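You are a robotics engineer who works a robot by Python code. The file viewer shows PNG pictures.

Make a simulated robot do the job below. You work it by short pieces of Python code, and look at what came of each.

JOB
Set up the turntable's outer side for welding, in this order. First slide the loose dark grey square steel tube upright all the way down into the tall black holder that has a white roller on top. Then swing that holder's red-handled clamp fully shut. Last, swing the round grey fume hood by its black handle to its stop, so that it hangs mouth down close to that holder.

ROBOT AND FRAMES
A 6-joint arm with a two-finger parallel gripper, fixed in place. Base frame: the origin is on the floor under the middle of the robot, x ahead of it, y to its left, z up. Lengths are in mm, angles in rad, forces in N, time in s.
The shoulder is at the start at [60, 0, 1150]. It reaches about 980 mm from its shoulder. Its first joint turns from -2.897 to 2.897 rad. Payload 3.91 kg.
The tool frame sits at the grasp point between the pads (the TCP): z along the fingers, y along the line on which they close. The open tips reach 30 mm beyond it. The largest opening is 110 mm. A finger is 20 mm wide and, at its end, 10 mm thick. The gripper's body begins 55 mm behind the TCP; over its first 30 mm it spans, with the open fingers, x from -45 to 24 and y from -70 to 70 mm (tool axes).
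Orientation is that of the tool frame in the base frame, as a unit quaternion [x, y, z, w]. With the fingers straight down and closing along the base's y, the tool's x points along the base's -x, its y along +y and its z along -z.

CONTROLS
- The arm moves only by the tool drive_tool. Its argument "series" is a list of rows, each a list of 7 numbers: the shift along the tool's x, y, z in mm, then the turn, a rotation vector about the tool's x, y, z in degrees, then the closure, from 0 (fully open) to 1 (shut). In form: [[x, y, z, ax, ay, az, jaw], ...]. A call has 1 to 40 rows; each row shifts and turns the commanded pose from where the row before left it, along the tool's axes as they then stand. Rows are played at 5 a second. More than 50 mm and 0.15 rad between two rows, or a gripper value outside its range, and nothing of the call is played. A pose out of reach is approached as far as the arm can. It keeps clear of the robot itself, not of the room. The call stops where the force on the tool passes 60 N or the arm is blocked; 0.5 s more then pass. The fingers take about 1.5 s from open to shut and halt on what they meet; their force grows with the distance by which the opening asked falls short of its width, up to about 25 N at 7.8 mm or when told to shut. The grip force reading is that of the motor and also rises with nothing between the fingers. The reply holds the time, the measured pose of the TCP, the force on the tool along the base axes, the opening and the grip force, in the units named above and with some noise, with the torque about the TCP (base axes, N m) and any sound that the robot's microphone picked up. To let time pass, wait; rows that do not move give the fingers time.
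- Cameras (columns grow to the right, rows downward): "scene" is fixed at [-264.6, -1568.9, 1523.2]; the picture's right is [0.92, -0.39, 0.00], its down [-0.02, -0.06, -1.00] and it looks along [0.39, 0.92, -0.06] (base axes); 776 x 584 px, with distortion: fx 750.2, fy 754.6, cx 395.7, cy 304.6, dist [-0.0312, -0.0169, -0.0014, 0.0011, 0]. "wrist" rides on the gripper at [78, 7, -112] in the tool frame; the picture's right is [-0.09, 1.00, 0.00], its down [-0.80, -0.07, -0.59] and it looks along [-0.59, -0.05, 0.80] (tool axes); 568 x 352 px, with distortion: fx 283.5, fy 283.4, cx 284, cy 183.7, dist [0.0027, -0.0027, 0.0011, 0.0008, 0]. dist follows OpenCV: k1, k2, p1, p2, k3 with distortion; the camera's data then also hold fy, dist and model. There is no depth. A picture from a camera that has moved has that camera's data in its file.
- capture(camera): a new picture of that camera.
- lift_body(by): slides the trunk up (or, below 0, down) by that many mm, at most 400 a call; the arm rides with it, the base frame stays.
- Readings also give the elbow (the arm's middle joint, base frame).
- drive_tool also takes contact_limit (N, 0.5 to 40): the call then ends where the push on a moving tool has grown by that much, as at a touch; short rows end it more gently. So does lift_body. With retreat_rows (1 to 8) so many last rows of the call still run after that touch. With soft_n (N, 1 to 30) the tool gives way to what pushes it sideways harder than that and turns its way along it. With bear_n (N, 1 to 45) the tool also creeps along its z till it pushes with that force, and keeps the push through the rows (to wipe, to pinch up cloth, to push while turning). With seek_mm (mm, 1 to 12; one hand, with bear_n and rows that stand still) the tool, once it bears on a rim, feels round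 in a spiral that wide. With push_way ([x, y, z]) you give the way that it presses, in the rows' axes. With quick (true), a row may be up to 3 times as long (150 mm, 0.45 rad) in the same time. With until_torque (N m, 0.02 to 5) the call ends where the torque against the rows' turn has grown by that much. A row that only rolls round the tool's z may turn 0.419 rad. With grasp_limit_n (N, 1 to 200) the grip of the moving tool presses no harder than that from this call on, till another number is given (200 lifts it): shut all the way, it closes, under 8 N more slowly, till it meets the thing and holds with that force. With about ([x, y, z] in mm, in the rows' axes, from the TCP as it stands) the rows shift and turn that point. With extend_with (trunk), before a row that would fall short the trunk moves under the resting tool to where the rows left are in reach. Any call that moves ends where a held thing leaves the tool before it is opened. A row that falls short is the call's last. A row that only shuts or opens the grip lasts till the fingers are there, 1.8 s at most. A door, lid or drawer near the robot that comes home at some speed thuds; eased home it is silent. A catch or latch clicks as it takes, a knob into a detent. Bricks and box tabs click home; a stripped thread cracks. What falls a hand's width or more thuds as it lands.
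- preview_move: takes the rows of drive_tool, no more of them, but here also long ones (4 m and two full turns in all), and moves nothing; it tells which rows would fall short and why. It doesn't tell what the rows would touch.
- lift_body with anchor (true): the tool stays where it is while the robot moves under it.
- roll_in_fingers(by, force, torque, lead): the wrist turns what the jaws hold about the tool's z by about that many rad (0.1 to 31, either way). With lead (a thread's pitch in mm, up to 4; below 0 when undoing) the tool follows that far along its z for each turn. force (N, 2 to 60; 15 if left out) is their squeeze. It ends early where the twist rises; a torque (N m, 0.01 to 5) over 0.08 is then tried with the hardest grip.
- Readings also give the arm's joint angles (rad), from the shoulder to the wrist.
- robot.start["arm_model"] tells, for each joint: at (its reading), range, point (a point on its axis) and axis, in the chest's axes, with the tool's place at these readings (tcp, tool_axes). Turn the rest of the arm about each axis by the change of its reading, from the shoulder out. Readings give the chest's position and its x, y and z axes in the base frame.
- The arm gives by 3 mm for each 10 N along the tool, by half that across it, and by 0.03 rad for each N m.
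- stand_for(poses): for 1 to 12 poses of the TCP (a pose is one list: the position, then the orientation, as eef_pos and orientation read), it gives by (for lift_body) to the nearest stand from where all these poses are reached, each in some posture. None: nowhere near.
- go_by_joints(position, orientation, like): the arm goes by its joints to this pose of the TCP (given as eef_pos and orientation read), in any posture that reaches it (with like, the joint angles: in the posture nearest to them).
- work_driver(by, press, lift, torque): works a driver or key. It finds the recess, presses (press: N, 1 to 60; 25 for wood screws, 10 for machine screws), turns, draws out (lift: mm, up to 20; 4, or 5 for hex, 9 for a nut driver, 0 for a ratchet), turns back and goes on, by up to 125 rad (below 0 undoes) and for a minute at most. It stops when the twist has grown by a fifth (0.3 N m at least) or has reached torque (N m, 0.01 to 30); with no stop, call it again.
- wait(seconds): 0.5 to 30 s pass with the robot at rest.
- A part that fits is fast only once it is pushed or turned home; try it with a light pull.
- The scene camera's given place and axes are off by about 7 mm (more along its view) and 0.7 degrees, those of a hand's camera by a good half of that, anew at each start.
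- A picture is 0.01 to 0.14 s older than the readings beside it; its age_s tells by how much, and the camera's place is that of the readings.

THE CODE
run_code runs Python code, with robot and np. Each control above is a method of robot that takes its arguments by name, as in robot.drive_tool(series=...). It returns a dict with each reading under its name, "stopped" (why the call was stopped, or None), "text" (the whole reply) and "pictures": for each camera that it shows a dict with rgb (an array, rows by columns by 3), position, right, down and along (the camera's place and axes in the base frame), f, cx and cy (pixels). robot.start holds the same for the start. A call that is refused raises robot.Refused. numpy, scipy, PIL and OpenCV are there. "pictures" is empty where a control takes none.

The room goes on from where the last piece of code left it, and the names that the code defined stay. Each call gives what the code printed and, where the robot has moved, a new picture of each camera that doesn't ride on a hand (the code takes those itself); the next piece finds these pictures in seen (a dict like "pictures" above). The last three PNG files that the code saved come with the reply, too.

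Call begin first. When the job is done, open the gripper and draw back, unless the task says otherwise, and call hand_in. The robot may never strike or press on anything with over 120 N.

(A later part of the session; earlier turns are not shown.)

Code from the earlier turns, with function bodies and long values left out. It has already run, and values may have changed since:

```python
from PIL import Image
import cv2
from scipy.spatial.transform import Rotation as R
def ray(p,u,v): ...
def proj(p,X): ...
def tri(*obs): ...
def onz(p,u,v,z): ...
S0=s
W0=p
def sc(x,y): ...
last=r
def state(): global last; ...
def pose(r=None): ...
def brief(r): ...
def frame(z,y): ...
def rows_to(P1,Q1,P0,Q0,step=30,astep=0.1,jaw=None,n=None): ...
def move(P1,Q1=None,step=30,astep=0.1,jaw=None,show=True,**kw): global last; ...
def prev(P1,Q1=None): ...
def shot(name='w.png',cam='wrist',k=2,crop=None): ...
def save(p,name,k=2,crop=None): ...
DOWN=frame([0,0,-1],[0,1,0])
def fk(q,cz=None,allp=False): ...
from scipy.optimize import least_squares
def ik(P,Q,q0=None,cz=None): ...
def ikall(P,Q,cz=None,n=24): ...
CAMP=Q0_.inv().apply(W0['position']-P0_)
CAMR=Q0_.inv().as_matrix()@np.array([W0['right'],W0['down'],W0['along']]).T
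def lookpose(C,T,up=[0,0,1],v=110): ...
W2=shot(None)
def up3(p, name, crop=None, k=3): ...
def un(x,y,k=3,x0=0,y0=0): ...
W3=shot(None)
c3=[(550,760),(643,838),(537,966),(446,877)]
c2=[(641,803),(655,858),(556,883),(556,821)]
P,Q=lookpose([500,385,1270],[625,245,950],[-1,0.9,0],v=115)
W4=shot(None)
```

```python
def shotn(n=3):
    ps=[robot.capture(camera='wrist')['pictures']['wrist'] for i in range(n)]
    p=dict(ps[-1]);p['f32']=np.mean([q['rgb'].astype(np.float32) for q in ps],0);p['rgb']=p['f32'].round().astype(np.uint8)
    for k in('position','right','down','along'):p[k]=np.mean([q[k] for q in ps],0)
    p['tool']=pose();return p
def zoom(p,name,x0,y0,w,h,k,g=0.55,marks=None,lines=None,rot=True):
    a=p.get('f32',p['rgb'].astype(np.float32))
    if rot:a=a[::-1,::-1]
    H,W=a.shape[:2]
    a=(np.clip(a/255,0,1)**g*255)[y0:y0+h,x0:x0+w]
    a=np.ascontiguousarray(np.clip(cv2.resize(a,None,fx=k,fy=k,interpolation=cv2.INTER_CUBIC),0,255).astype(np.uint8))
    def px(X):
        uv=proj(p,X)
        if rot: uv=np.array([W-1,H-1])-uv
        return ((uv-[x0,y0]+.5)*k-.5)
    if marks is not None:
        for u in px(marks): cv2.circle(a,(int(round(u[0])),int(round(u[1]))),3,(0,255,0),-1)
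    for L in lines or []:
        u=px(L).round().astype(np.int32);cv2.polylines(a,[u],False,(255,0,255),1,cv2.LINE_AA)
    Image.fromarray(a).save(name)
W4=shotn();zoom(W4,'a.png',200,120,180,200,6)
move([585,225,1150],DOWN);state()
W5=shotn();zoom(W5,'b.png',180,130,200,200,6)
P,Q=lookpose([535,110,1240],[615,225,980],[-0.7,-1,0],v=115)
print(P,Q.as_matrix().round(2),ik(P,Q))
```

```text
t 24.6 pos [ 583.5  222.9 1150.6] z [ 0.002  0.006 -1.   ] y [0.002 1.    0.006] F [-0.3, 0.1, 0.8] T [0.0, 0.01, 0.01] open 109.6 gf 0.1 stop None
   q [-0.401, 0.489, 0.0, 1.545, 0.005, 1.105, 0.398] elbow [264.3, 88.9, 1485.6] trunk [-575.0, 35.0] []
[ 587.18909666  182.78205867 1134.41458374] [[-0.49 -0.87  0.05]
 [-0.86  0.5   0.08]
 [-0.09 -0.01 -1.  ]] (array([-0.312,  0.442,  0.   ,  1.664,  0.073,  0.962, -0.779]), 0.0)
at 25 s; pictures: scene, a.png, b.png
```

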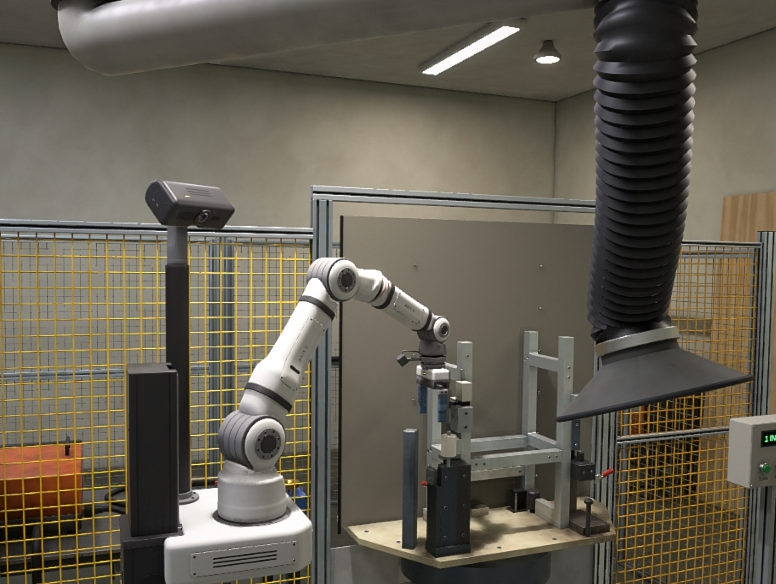

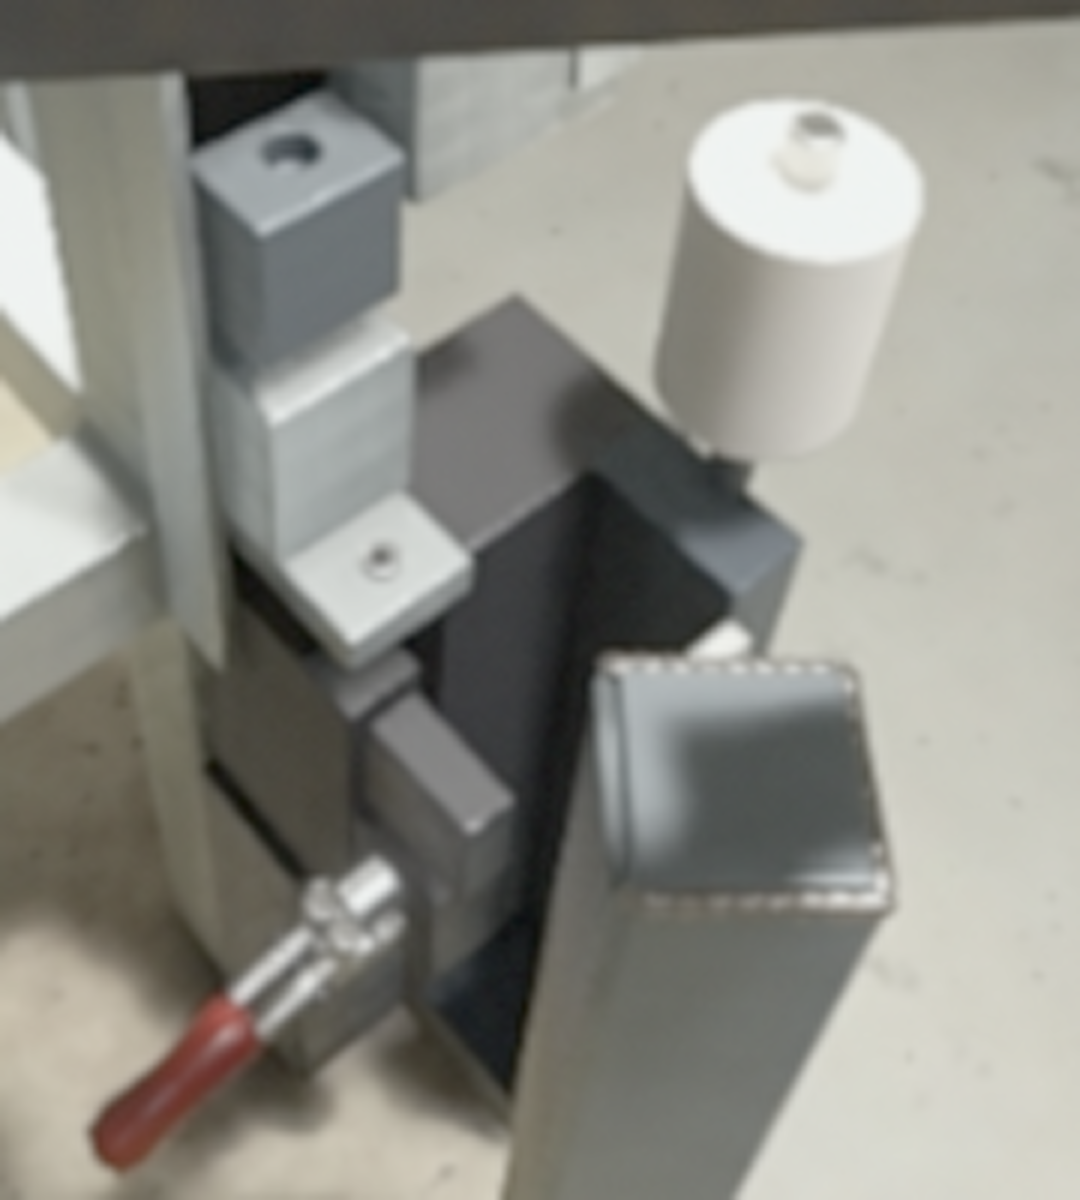

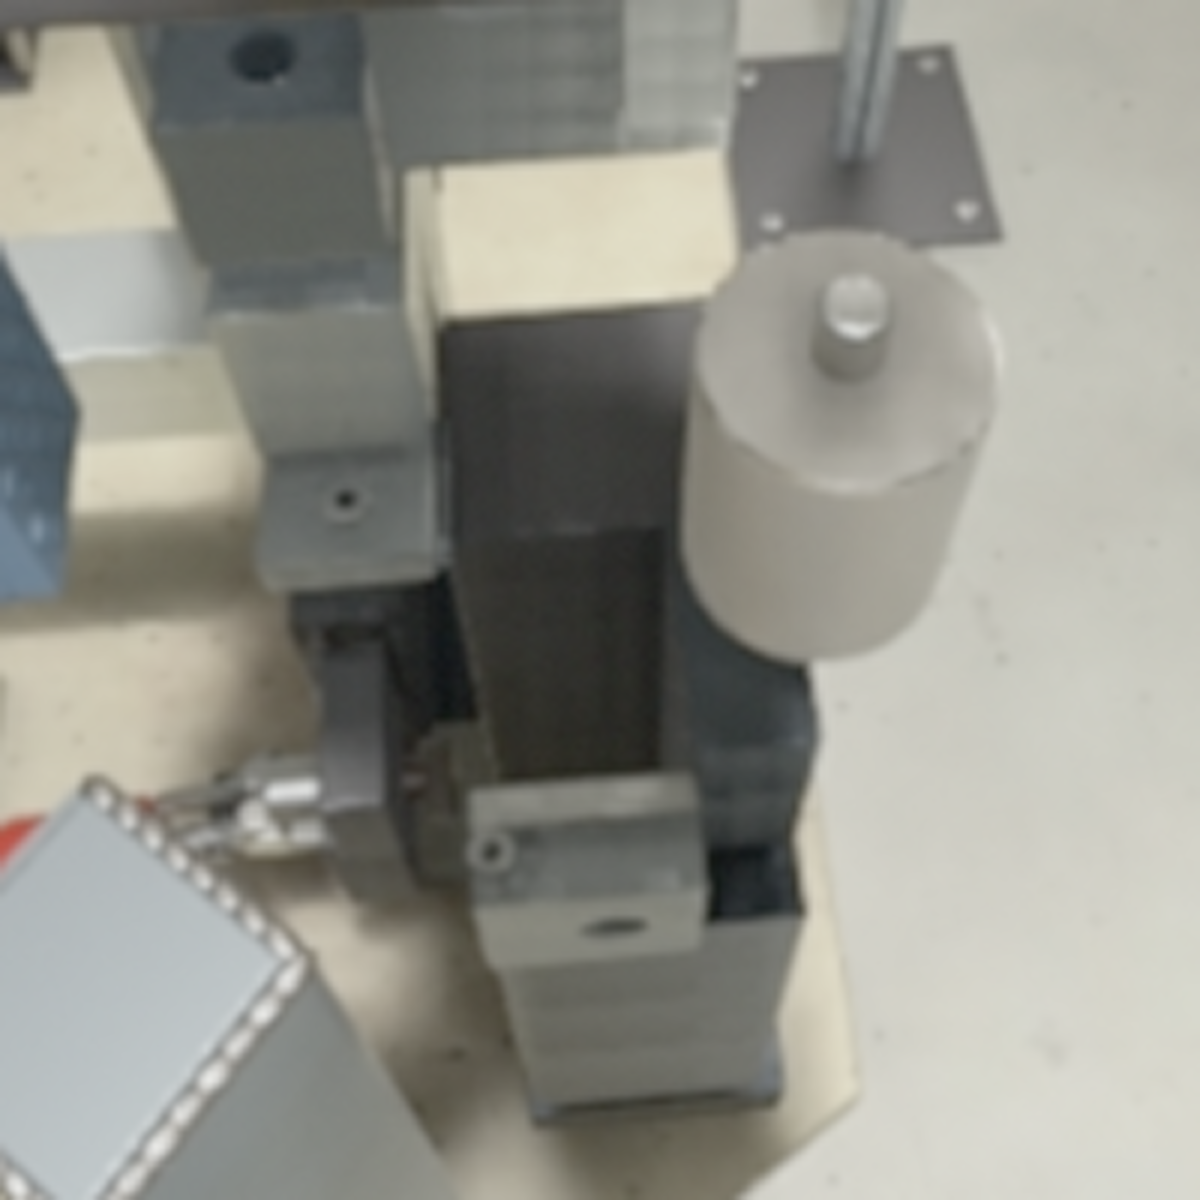

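```python
move([570,200,1180],DOWN,show=False)
P,Q=lookpose([510,120,1255],[612,225,980],[-0.8,-1,0],v=115)
move(P,Q);state()
W6=shotn();zoom(W6,'a.png',150,120,230,200,6)
P,Q=lookpose([565,370,1260],[612,228,980],[-0.3,1,0],v=115)
print(P,Q.as_matrix().round(2),ik(P,Q))
```

```text
t 28.8 pos [ 569.6  185.1 1149.1] z [ 0.091  0.038 -0.995] y [-0.839  0.541 -0.056] F [-0.5, 0.3, -0.3] T [0.03, 0.0, 0.01] open 109.6 gf 0.1 stop None
   q [-0.346, 0.38, 0.0, 1.717, 0.007, 0.946, -0.66] elbow [232.8, 64.9, 1507.3] trunk [-575.0, 35.0] []
[ 591.01146533  284.72438114 1154.07227701] [[-0.37  0.93  0.04]
 [ 0.92  0.37 -0.08]
 [-0.09  0.01 -1.  ]] (array([-0.524,  0.569,  0.   ,  1.398, -0.1  ,  1.181,  1.751]), 0.0)
at 29 s; pictures: scene, a.png
```

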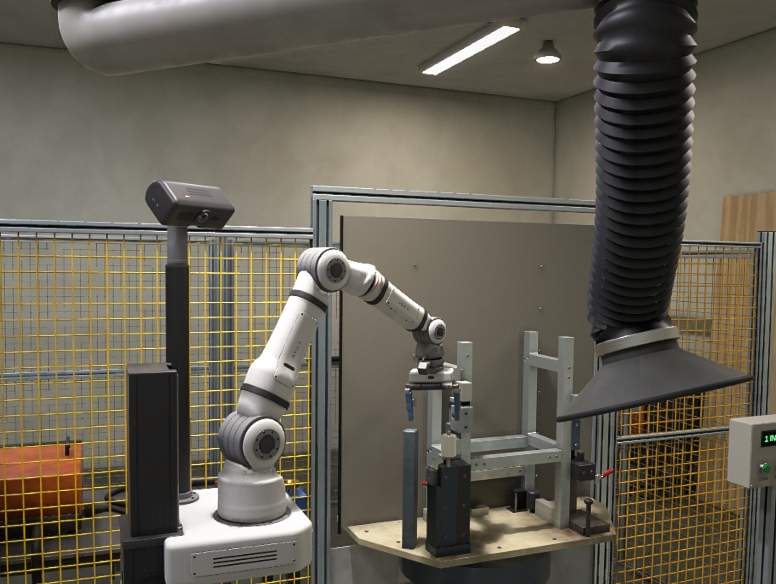

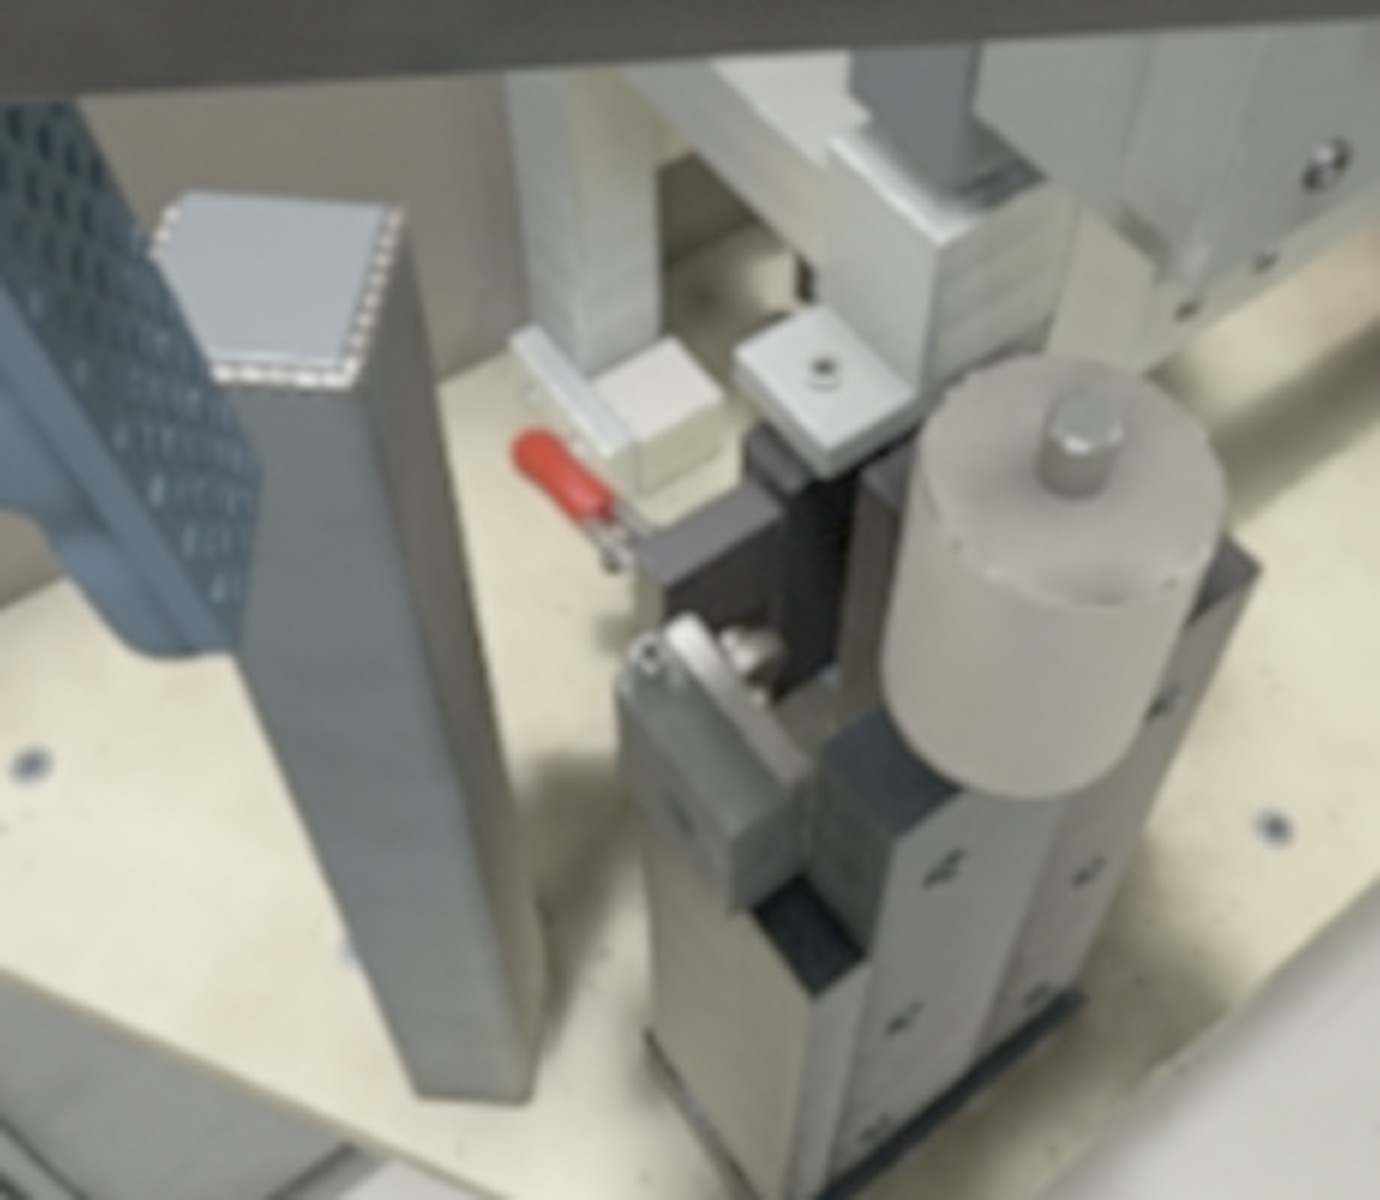

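```python
move([550,230,1190],DOWN,show=False)
P,Q=lookpose([545,350,1290],[612,228,980],[-0.55,1,0],v=115)
print(P)
move(P,Q);state()
W7=shotn();zoom(W7,'a.png',170,130,220,200,6)
```

```text
[ 583.31044074  277.82319542 1178.23225416]
t 34.3 pos [ 584.2  277.1 1178.7] z [ 0.009 -0.021 -1.   ] y [ 0.831  0.556 -0.004] F [-0.4, -0.5, -0.7] T [-0.02, 0.0, 0.06] open 109.6 gf 0.1 stop None
   q [-0.494, 0.522, 0.0, 1.405, -0.026, 1.216, 1.485] elbow [263.5, 110.5, 1476.6] trunk [-575.0, 35.0] []
at 35 s; pictures: scene, a.png
```

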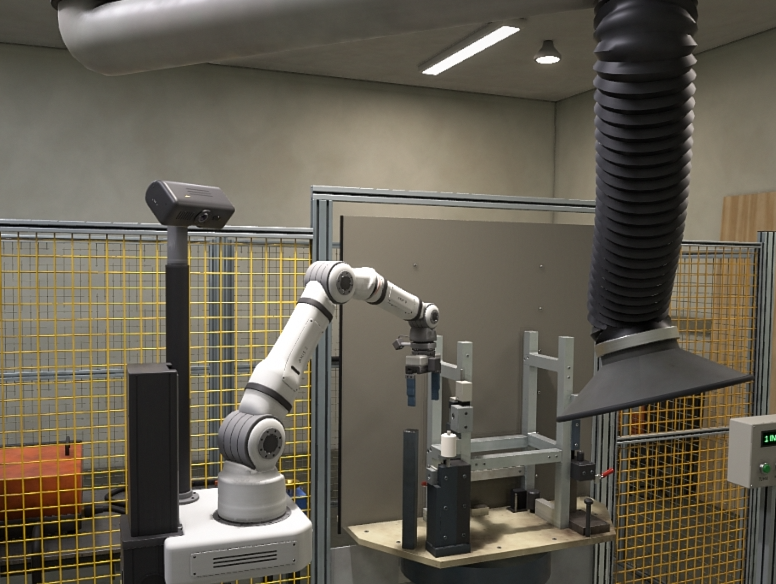

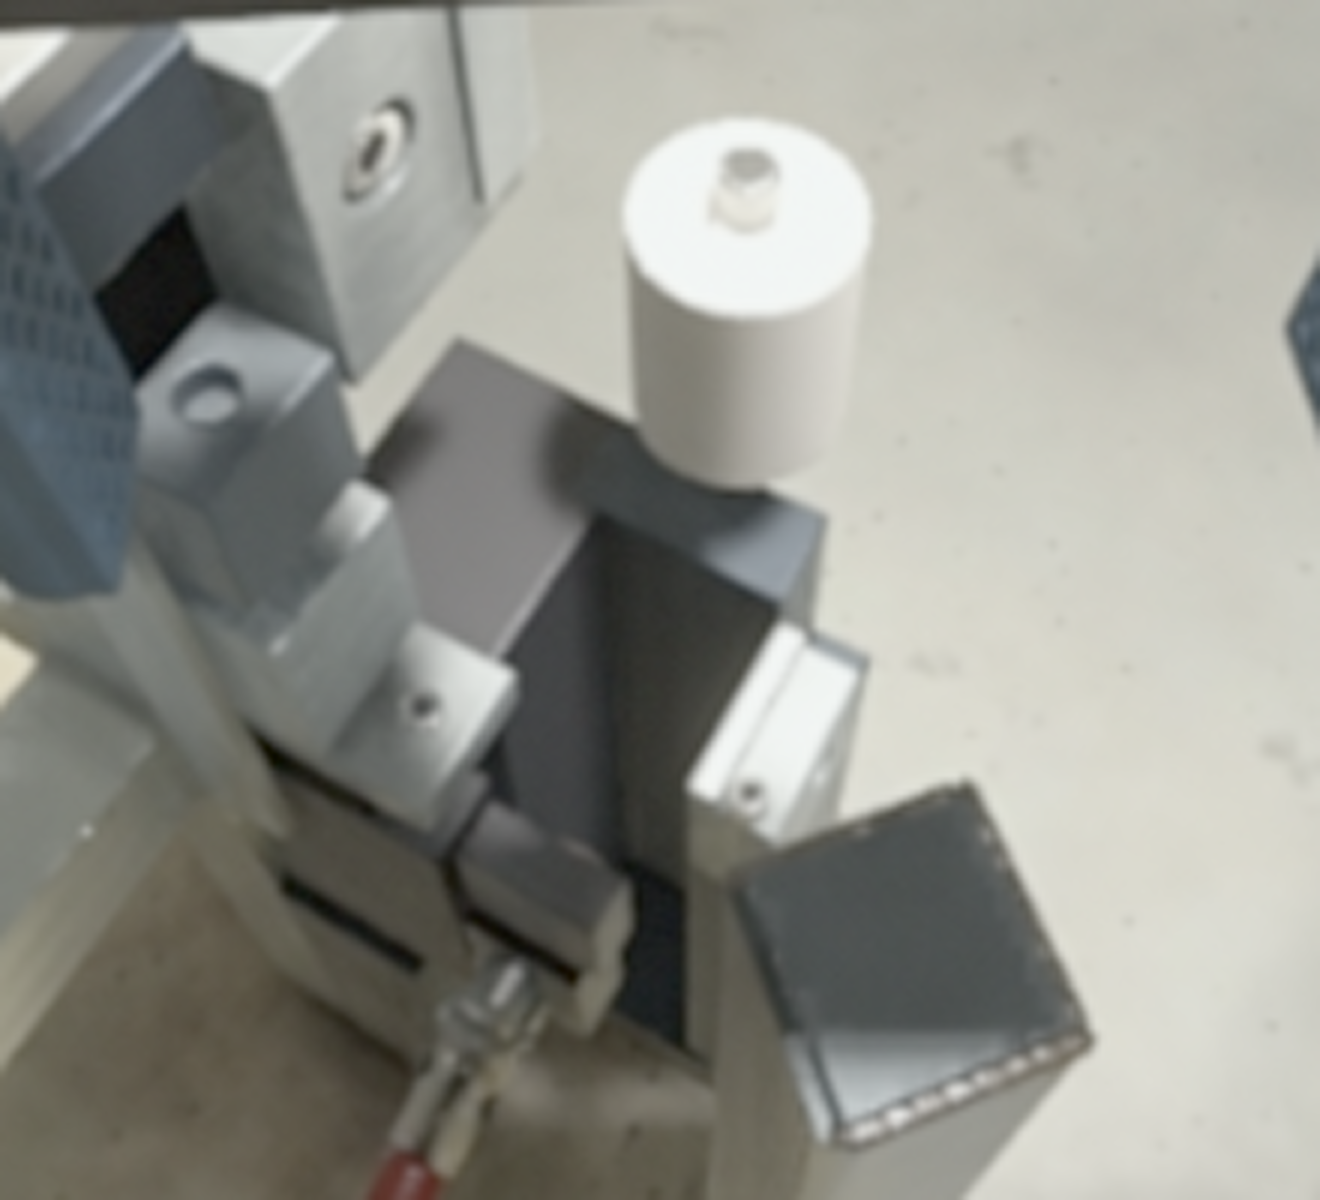

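```python
views={'W2':(W2,3,0,0),'W3':(W3,3,0,0),'W4':(W4,6,200,120),'W5':(W5,6,180,130),'W6':(W6,6,150,120),'W7':(W7,6,170,130)}
obs={
'W2':dict(pin=(918,786),s1=(757,1000),s2=(790,860),hb=(815,675),tA=(641,803),tB=(655,858),tC=(556,883),tD=(556,821),ws1=(488,752),ws2=(517,937),bh=(862,650)),
'W3':dict(pin=(898,548),s1=(742,800),s2=(678,638),hb=(636,435),tA=(550,758),tB=(644,838),tC=(537,967),tD=(445,877),ws1=(87,697),ws2=(286,808),fp1=(1003,418),fp2=(1026,513),tc=(932,925),tBb=(760,1006)),
'W4':dict(pin=(820,130),ro=(517,294),ic=(592,474),so=(802,541),si=(733,600),s2=(380,558),hb=(291,153),tA=(597,658),tB=(857,664),tC=(894,908),tD=(620,905),bif=(515,800),bof=(470,830),bir=(417,693),bor=(370,722),ht=(108,1148),hs=(236,1018),pm=(472,562),pp=(350,642)),
'W5':dict(pin=(856,305),s2=(346,498),hb=(264,55),s1=(491,851),tA=(92,773),tB=(310,962),so=(817,742),si=(697,750),fpp=(470,792),fpm=(694,775),bif=(385,805),bof=(326,810),bir=(385,640),bor=(324,645),pm=(438,555),pp=(258,565),fp1=(950,45),fp2=(1003,238),tc=(860,1098)),
'W6':dict(pin=(1086,422),s2=(823,368),s1=(649,657),tA=(404,206),tB=(354,388),tD=(183,192),ro=(1260,570),so=(897,833),si=(820,752),bif=(667,582),bof=(637,548),bir=(782,512),bor=(752,482),pm=(826,447),pp=(735,352),ht=(530,445),hs=(597,508),fpp=(690,615),fpm=(815,765),tBb=(528,1103)),
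'W7':dict(pin=(750,168),ro=(459,338),ic=(596,514),so=(826,518),si=(778,604),s2=(424,706),hb=(209,393),s1=(750,795),tA=(732,880),tB=(968,780),tC=(1096,1044),tD=(835,1150),fpp=(690,784),fpm=(782,622),pm=(516,672),bh=(378,150)),
}
def corr(p,c):
    M=np.array([p['right'],p['down'],p['along']]).T
    q=dict(p);q['position']=np.array(p['position'])+M@c[:3]
    M2=M@R.from_rotvec(c[3:6]).as_matrix()
    q['right'],q['down'],q['along']=M2.T;return q
def BA(views,obs):
    names=sorted({n for o in obs.values() for n in o if sum(n in oo for oo in obs.values())>1})
    O=[(v,n,un(*uv,*views[v][1:])) for v,o in obs.items() for n,uv in o.items() if n in names]
    X0=np.array([tri(*[(views[v][0],*uv) for v,nn,uv in O if nn==n])[0] for n in names])
    vs=list(views)
    def f(x):
        c=x[:6];e=x[6:6+6*len(vs)].reshape(-1,6);X=x[6+6*len(vs):].reshape(-1,3);res=[]
        for i,v in enumerate(vs):
            cp=corr(views[v][0],c+e[i]);oo=[(names.index(n),uv) for vv,n,uv in O if vv==v]
            res.append(((proj(cp,X[[a for a,b in oo]])-np.array([b for a,b in oo]))/0.5).ravel())
        return np.concatenate(res+[c[:3]/3,c[3:]/0.006,(e[:,:3]/0.3).ravel(),(e[:,3:]/0.001).ravel()])
    s=least_squares(f,np.r_[np.zeros(6+6*len(vs)),X0.ravel()],loss='soft_l1',x_scale='jac')
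    cov=np.linalg.inv(s.jac.T@s.jac)
    print('cam',s.x[:3].round(2),np.degrees(s.x[3:6]).round(2),'sd',np.sqrt(np.diag(cov))[:6].round(4),'rms px',np.sqrt(np.mean(s.fun[:2*len(O)]**2))*.5)
    return s.x[:6],dict(zip(names,s.x[6+6*len(vs):].reshape(-1,3)))
CC,PT=BA(views,obs)
for n,X in PT.items():print(n,X.round(1))
```

```text
cam [4.69 1.14 0.47] [0.02 0.13 0.  ] sd [0.9147 1.0044 1.6371 0.0033 0.0033 0.0032] rms px 0.3381161125230894
bh [ 655.8  238.7 1114.8]
bif [604.6 267.9 967.1]
bir [633.9 267.6 967.4]
bof [605.4 278.1 966.3]
bor [634.8 278.6 965.8]
fp1 [1678.9 -208.5  -57.1]
fp2 [1304.2 -148.1  121.8]
fpm [599.9 215.6 982.8]
fpp [600.1 252.  982.8]
hb [ 667.3  269.6 1088.5]
hs [623.1 322.1 913.2]
ht [622.8 354.1 902.4]
ic [641.6 214.9 987.5]
pin [ 621.   195.8 1086.2]
pm [ 633.2  255.7 1002.7]
pp [ 633.9  284.3 1002.3]
ro [687.3 194.5 990.5]
s1 [589.4 249.1 984.5]
s2 [ 643.4  269.6 1004.9]
si [601.2 215.  988.2]
so [600.7 195.7 991.1]
tA [ 575.5  288.1 1073.5]
tB [ 553.7  263.1 1074.4]
tBb [553.2 263.5 754.2]
tC [ 528.8  284.8 1074.1]
tD [ 550.6  309.1 1073.1]
tc [584.8 165.3 750.5]
ws1 [651.  494.8 980. ]
ws2 [653.9 498.  835. ]
at 35 s; pictures: none, as the robot has not moved
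```

```python
def C(p): return corr(p,CC)
def T(**kw):
    return tri(*[(C(views[v][0]),*un(*uv,*views[v][1:])) for v,uv in kw.items()])
def Z(v,uv,z): return onz(C(views[v][0]),*un(*uv,*views[v][1:]),z)
def onplane(p,u,v,ax,val):
    o,d=ray(p,u,v);return (o+d*(val-o[ax])/d[ax]).round(1)
def PL(v,uv,ax,val): return onplane(C(views[v][0]),*un(*uv,*views[v][1:]),ax,val)
Pt,Qt=W5['tool']
for sy in(1,-1):
  for sx in (-10,10):
    X=Pt+Qt.apply([sx,sy*54.8,30]);print(sy,sx,((np.array([567,351])-proj(C(W5),X)+.5)*3-.5).round(),((np.array([567,351])-proj(W5,X)+.5)*3-.5).round())
print('roller top',T(W7=(747,217),W6=(1068,478),W5=(848,360),W4=(806,180)))
print('roller rim',Z('W7',(623,217),1075),Z('W7',(872,217),1075),Z('W5',(695,360),1075),Z('W5',(1002,360),1075))
print('plunger',T(W6=(765,652),W5=(410,780)))
print('floor',PL('W7',(625,860),1,215),PL('W4',(528,915),0,641.5),PL('W4',(432,990),0,641.5))
print('cream',PL('W2',(938,435),0,660),PL('W2',(850,420),0,660),PL('W2',(966,420),1,212))
print('grey block',T(W7=(275,90),W2=(832,583)),T(W7=(355,385),W4=(415,200)))
```

```text
1 -10 [[591. 586.]] [[566. 580.]]
1 10 [[581. 682.]] [[553. 676.]]
-1 -10 [[1148.  544.]] [[1121.  539.]]
-1 10 [[1179.  634.]] [[1151.  628.]]
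roller top (array([ 620.7,  195.8, 1074.3]), [0.3, 0.6, 0.2, 1.0])
roller rim [ 637.6  205.7 1075. ] [ 602.7  186.4 1075. ] [ 621.9  215.3 1075. ] [ 618.2  176.2 1075. ]
plunger (array([630.2, 268.8, 909.8]), [2.2, 2.2])
floor [640.2 215.  773.8] [641.5 212.5 770.1] [641.5 250.4 775.5]
cream [ 660.   209.5 1208.3] [ 660.   247.  1209.8] [ 692.2  212.  1207.5]
grey block (array([ 655.3,  253.1, 1141.3]), [0.3, 0.3]) (array([ 654.4,  255. , 1079.6]), [0.6, 0.6])
at 35 s; pictures: none, as the robot has not moved
```

```python
def tiltframe(a,az):
    a=np.radians(a);az=np.radians(az)
    return frame([np.sin(a)*np.cos(az),np.sin(a)*np.sin(az),-np.cos(a)],[-np.sin(az),np.cos(az),0])
def fine(P,Q,n=3,tol=0.5,atol=0.003,**kw):
    for i in range(n):
        P0,Q0=pose()
        if np.linalg.norm(P0-P)<tol and (Q0.inv()*Q).magnitude()<atol:break
        move(P,Q,show=False,**kw)
        if last['stopped']:break
        state()
    brief(last)
AZ=48.9
Qg=tiltframe(22,AZ);dg=np.array([np.cos(np.radians(AZ)),np.sin(np.radians(AZ)),0])
Pg=np.array([552.2,286.3,1088.4])-8.6*dg
print(ik(Pg,Qg),ik(Pg+[0,0,300],Qg),ik(np.array([612,235,1380]),tiltframe(22,0)),ik(np.array([612,235,1108]),tiltframe(22,0)))
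move([545,270,1185],DOWN,show=False)
JAW=0.42
move(Pg+[0,0,45],Qg,show=False);state();fine(Pg+[0,0,45],Qg)
W8=shotn()
sq=np.array([PT[n] for n in('tA','tB','tC','tD','tA')])
zoom(C(W8),'a.png',150,100,270,220,5,g=0.8,lines=[sq])
```

```text
(array([-0.471,  0.405,  0.   ,  1.913,  0.306,  0.484, -0.629]), 0.0) (array([-0.471,  0.21 ,  0.   ,  1.34 ,  0.149,  1.236, -0.406]), 0.0) (array([-0.459,  0.321,  0.   ,  1.209, -0.175,  1.268,  0.483]), 0.0) (array([-0.459,  0.462,  0.   ,  1.755, -0.3  ,  0.598,  0.68 ]), 0.0)
t 43.5 pos [ 546.5  279.5 1134.9] z [ 0.242  0.283 -0.928] y [-0.755  0.656  0.003] F [0.4, -0.7, -1.3] T [-0.02, 0.03, 0.0] open 64.4 gf 0.0 stop None
   q [-0.469, 0.342, 0.0, 1.868, 0.258, 0.593, -0.574] elbow [211.8, 74.1, 1512.6] trunk [-575.0, 35.0] []
at 43 s; pictures: scene, a.png
```

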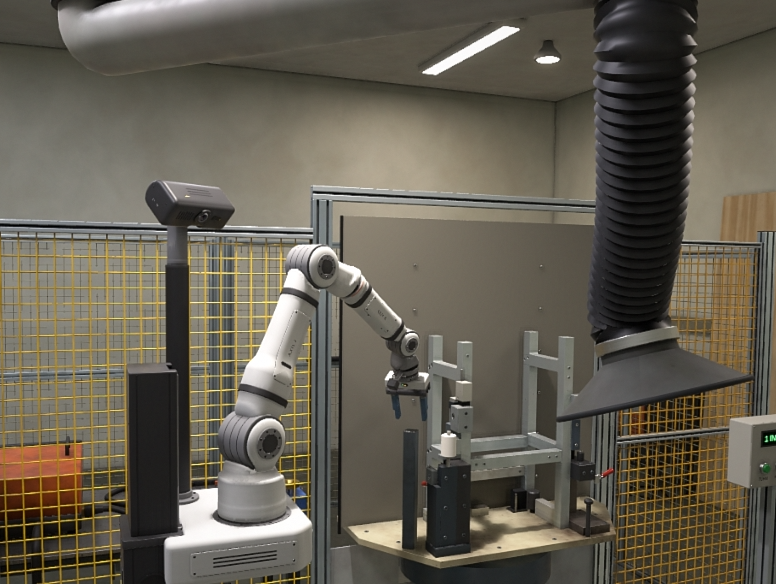

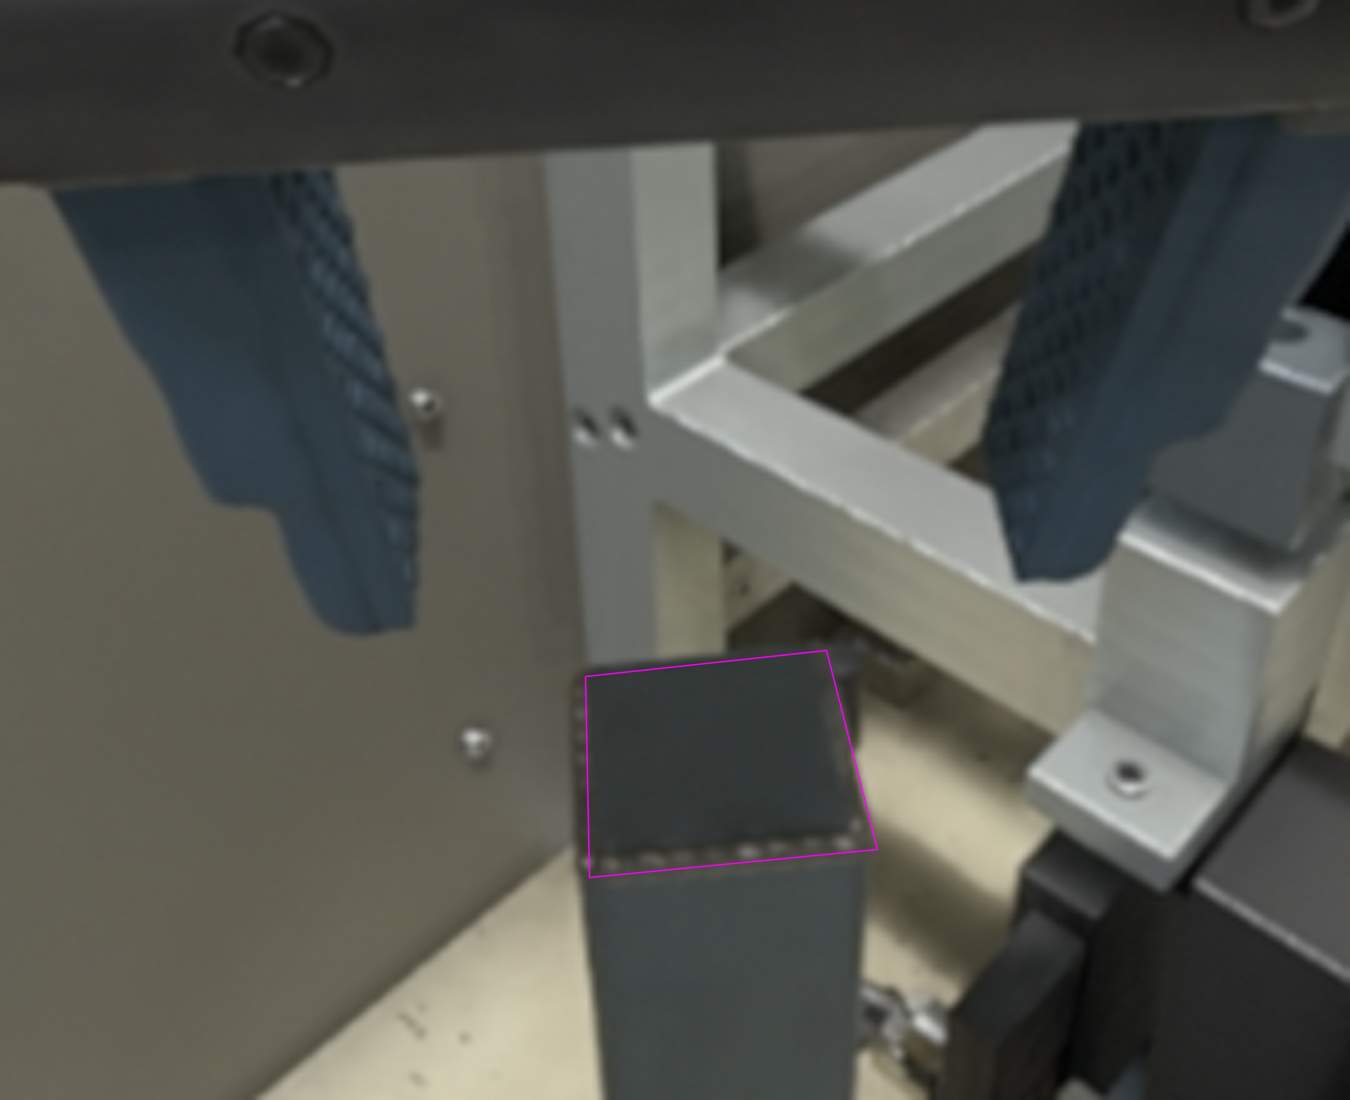

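```python
Pg=Pg+0.6*Qg.apply([0,1,0])
move(Pg,Qg,step=10,contact_limit=4,show=False);state();fine(Pg,Qg,step=10)
W9=shotn()
zoom(C(W9),'a.png',150,100,270,220,5,g=0.8,lines=[sq])
```

```text
t 49.1 pos [ 546.3  280.3 1088.6] z [ 0.243  0.286 -0.927] y [-0.755  0.655  0.004] F [1.0, -0.6, -0.3] T [0.05, -0.03, -0.01] open 64.4 gf 0.1 stop None
   q [-0.471, 0.405, 0.0, 1.916, 0.309, 0.485, -0.63] elbow [230.2, 85.1, 1503.3] trunk [-575.0, 35.0] []
at 49 s; pictures: scene, a.png
```

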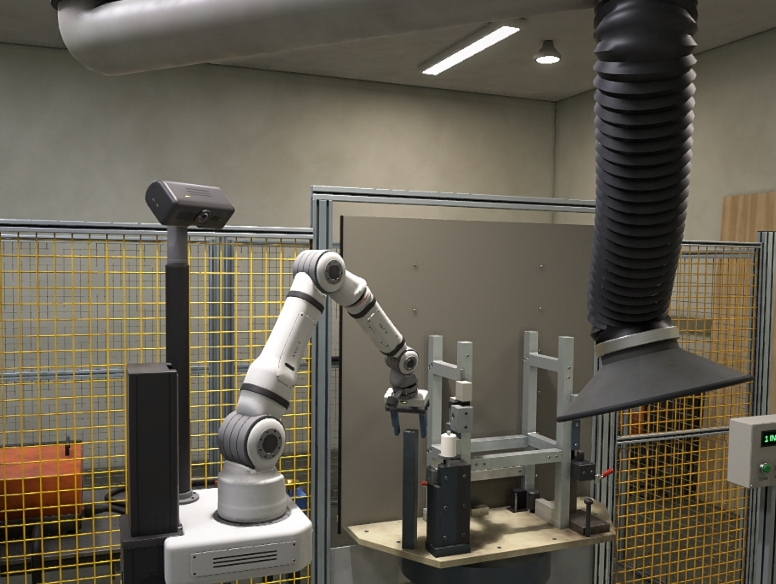

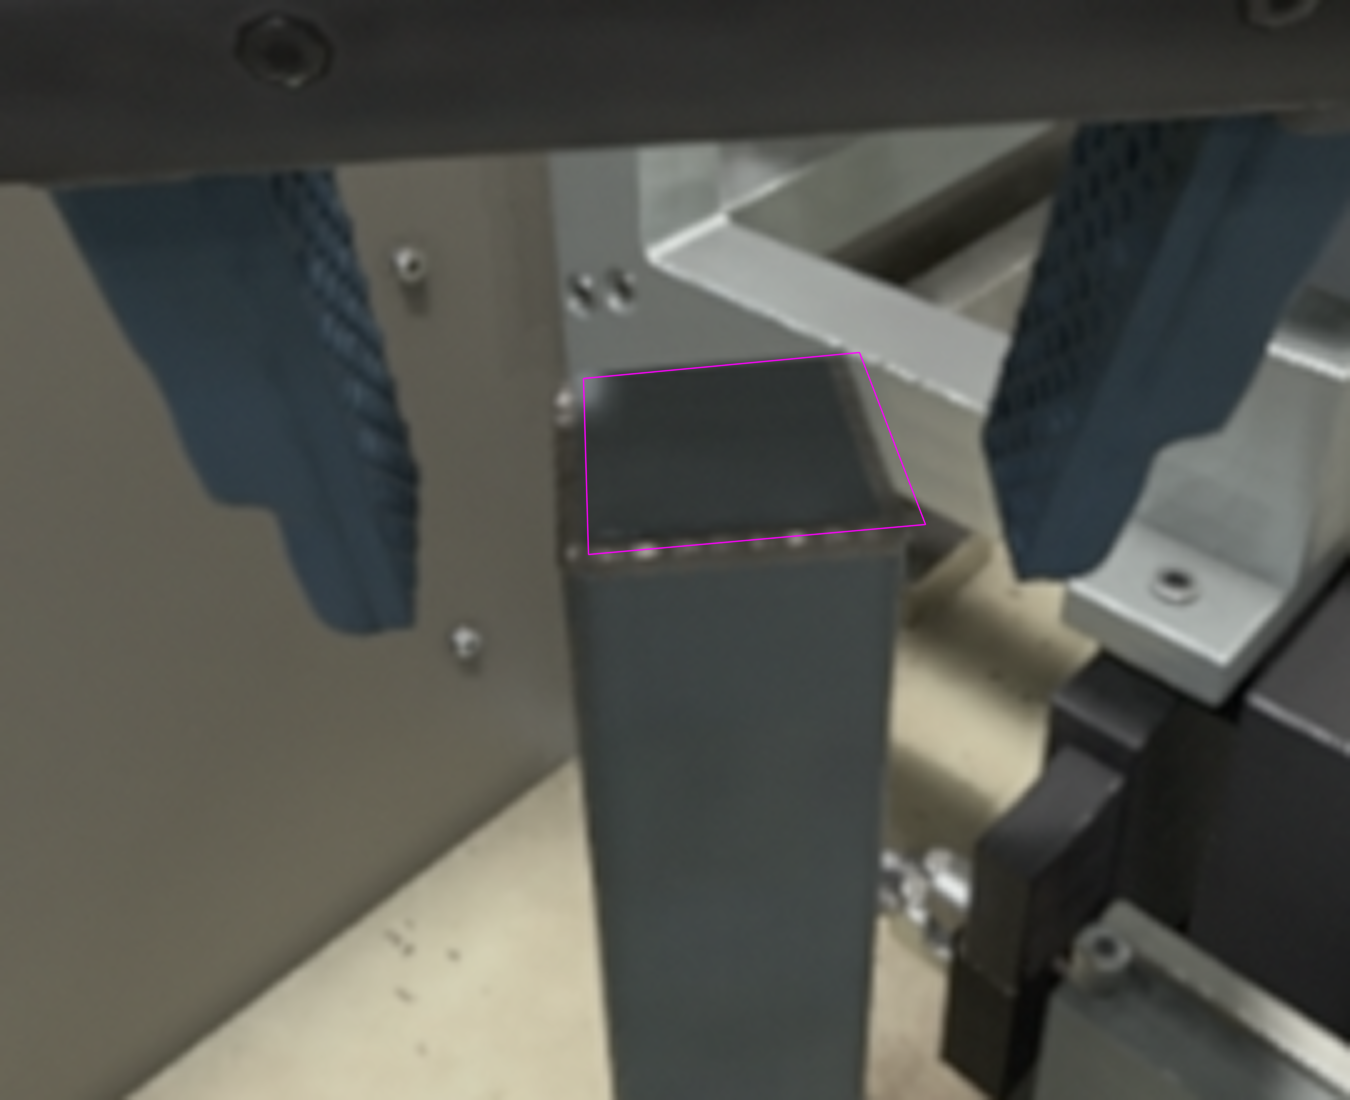

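```python
views['W8']=(W8,5,150,100);views['W9']=(W9,5,150,100)
obs['W8']=dict(tD=(574,668),tA=(832,645),tB=(872,850),tC=(578,878),s2=(1128,774),ws1=(424,403),ws2=(475,742),pp=(1030,772),pm=(1172,856),hb=(1287,331))
obs['W9']=dict(tD=(557,378),tA=(850,355),tB=(914,535),tC=(560,570),s2=(1176,580),ws1=(409,264),ws2=(465,642),s1=(1104,948),pm=(1226,664),fpp=(1118,905))
FING=[([10,54.8,30],un(568,686)),([10,-54.8,30],un(1183,638)),([10,32.2,30],un(413,628,5,150,100)),([10,-32.2,30],un(1020,581,5,150,100))]
CAMT=dict(W0);CAMT['position']=CAMP;CAMT['right'],CAMT['down'],CAMT['along']=CAMR.T
# camera in tool frame from averaged views
cp=np.mean([v[0]['tool'][1].inv().apply(v[0]['position']-v[0]['tool'][0]) for v in views.values() if 'tool' in v[0]],0)
cr=R.from_matrix([v[0]['tool'][1].inv().as_matrix()@np.array([v[0]['right'],v[0]['down'],v[0]['along']]).T for v in views.values() if 'tool' in v[0]]).mean().as_matrix()
print(cp,cr.T.round(4))
CAMP=cp;CAMR=cr;CAMT['position']=CAMP;CAMT['right'],CAMT['down'],CAMT['along']=CAMR.T
CC,PT=BA(views,obs)
for X,uv in FING: print(proj(corr(CAMT,CC),X).round(1),np.round(uv,1))
for n in ('tA','tB','tC','tD','ic','si','so','ro','fpp','fpm','pm','pin'):print(n,PT[n].round(1))
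Pt,Qt=pose()
tc=np.mean([PT[n] for n in('tA','tB','tC','tD')],0);print(tc,Qt.inv().apply(tc-Pt))
```

```text
[  78.71138565    7.1630362  -111.34050021] [[-8.770e-02  9.961e-01  9.000e-04]
 [-8.010e-01 -7.000e-02 -5.946e-01]
 [-5.922e-01 -5.280e-02  8.040e-01]]
cam [ 3.4   1.53 -0.19] [0.23 0.35 0.04] sd [0.7365 1.0469 1.1078 0.0027 0.0029 0.0029] rms px 0.4273566838408841
[[375.6 121.8]] [378.  122.7]
[[176.2 137.9]] [173.  138.7]
[[333.4 125.2]] [334.8 125.8]
[[216.2 134.6]] [213.4 135.2]
tA [ 575.1  287.8 1073.2]
tB [ 553.3  262.8 1073.4]
tC [ 527.8  284.8 1073.2]
tD [ 549.6  309.5 1073.2]
ic [641.7 214.8 985.4]
si [600.9 215.  986.5]
so [600.5 195.5 989.3]
ro [687.7 194.5 988.6]
fpp [599.8 252.4 979.9]
fpm [599.6 215.5 981. ]
pm [ 633.   256.1 1001.8]
pin [ 620.9  195.4 1085.6]
[ 551.45755761  286.22621943 1073.25859968] [-1.52867035 -0.06991647 17.16791542]
at 49 s; pictures: none, as the robot has not moved
```

```python
def grip(j,n=1,**kw):
    global last,JAW
    j0=JAW;JAW=j
    last=robot.drive_tool(series=[[0,0,0,0,0,0,float(j0+(j-j0)*(i+1)/n)] for i in range(n)]+[[0,0,0,0,0,0,j]]*3,**kw);brief(last);return last
move(pose()[0]+0.5*Qg.apply([0,1,0]),Qg,show=False)
grip(0.66,3)
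grip(0.74,6)
grip(1.0,2)
state();brief(last)
Pgr,Qgr=pose()
W10=shotn();zoom(C(W10),'a.png',150,100,270,250,4,g=0.8)
move(Pgr+[0,0,20],Qgr,step=5);state();brief(last)
W11=shotn();zoom(C(W11),'b.png',150,100,270,250,4,g=0.8)
```

```text
t 51.5 pos [ 546.1  280.4 1088.5] z [ 0.248  0.271 -0.93 ] y [-0.749  0.663 -0.006] F [0.4, -0.1, 1.0] T [-0.01, 0.01, -0.01] open 37.5 gf 0.0 stop None
   q [-0.478, 0.403, 0.0, 1.916, 0.272, 0.482, -0.588] elbow [232.8, 89.5, 1501.7] trunk [-575.0, 35.0] []
t 53.7 pos [ 546.3  280.7 1087.4] z [ 0.245  0.277 -0.929] y [-0.751  0.66  -0.001] F [0.2, -0.8, 0.4] T [-0.03, 0.0, 0.0] open 34.6 gf 20.0 stop None
   q [-0.475, 0.405, 0.0, 1.915, 0.288, 0.482, -0.607] elbow [231.2, 88.5, 1501.6] trunk [-575.0, 35.0] []
t 54.9 pos [ 546.2  280.6 1087.4] z [ 0.245  0.277 -0.929] y [-0.751  0.66  -0.001] F [-0.2, -0.2, 0.3] T [-0.03, 0.01, -0.03] open 35.1 gf 25.3 stop None
   q [-0.475, 0.405, 0.0, 1.915, 0.29, 0.482, -0.607] elbow [231.2, 88.5, 1501.6] trunk [-575.0, 35.0] []
t 55.4 pos [ 546.2  280.6 1087.4] z [ 0.245  0.277 -0.929] y [-0.751  0.66  -0.001] F [0.5, -0.7, 0.5] T [-0.04, 0.0, -0.01] open 35.1 gf 24.6 stop None
   q [-0.475, 0.405, 0.0, 1.915, 0.29, 0.482, -0.607] elbow [231.2, 88.5, 1501.6] trunk [-575.0, 35.0] []
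t 57.4 pos [ 544.2  281.5 1109.6] z [ 0.251  0.275 -0.928] y [-0.751  0.66  -0.007] F [-0.2, -0.3, -8.2] T [-0.03, 0.03, 0.05] open 35.1 gf 25.0 stop None
   q [-0.478, 0.37, 0.0, 1.901, 0.258, 0.525, -0.574] elbow [220.4, 81.2, 1507.9] trunk [-575.0, 35.0] []
t 57.9 pos [ 545.   280.8 1108.7] z [ 0.25   0.277 -0.928] y [-0.751  0.66  -0.005] F [-0.9, -0.3, -8.3] T [-0.07, 0.07, 0.0] open 35.1 gf 24.3 stop None
   q [-0.478, 0.37, 0.0, 1.901, 0.258, 0.525, -0.572] elbow [220.4, 81.2, 1507.9] trunk [-575.0, 35.0] []
at 58 s; pictures: scene, a.png, b.png
```

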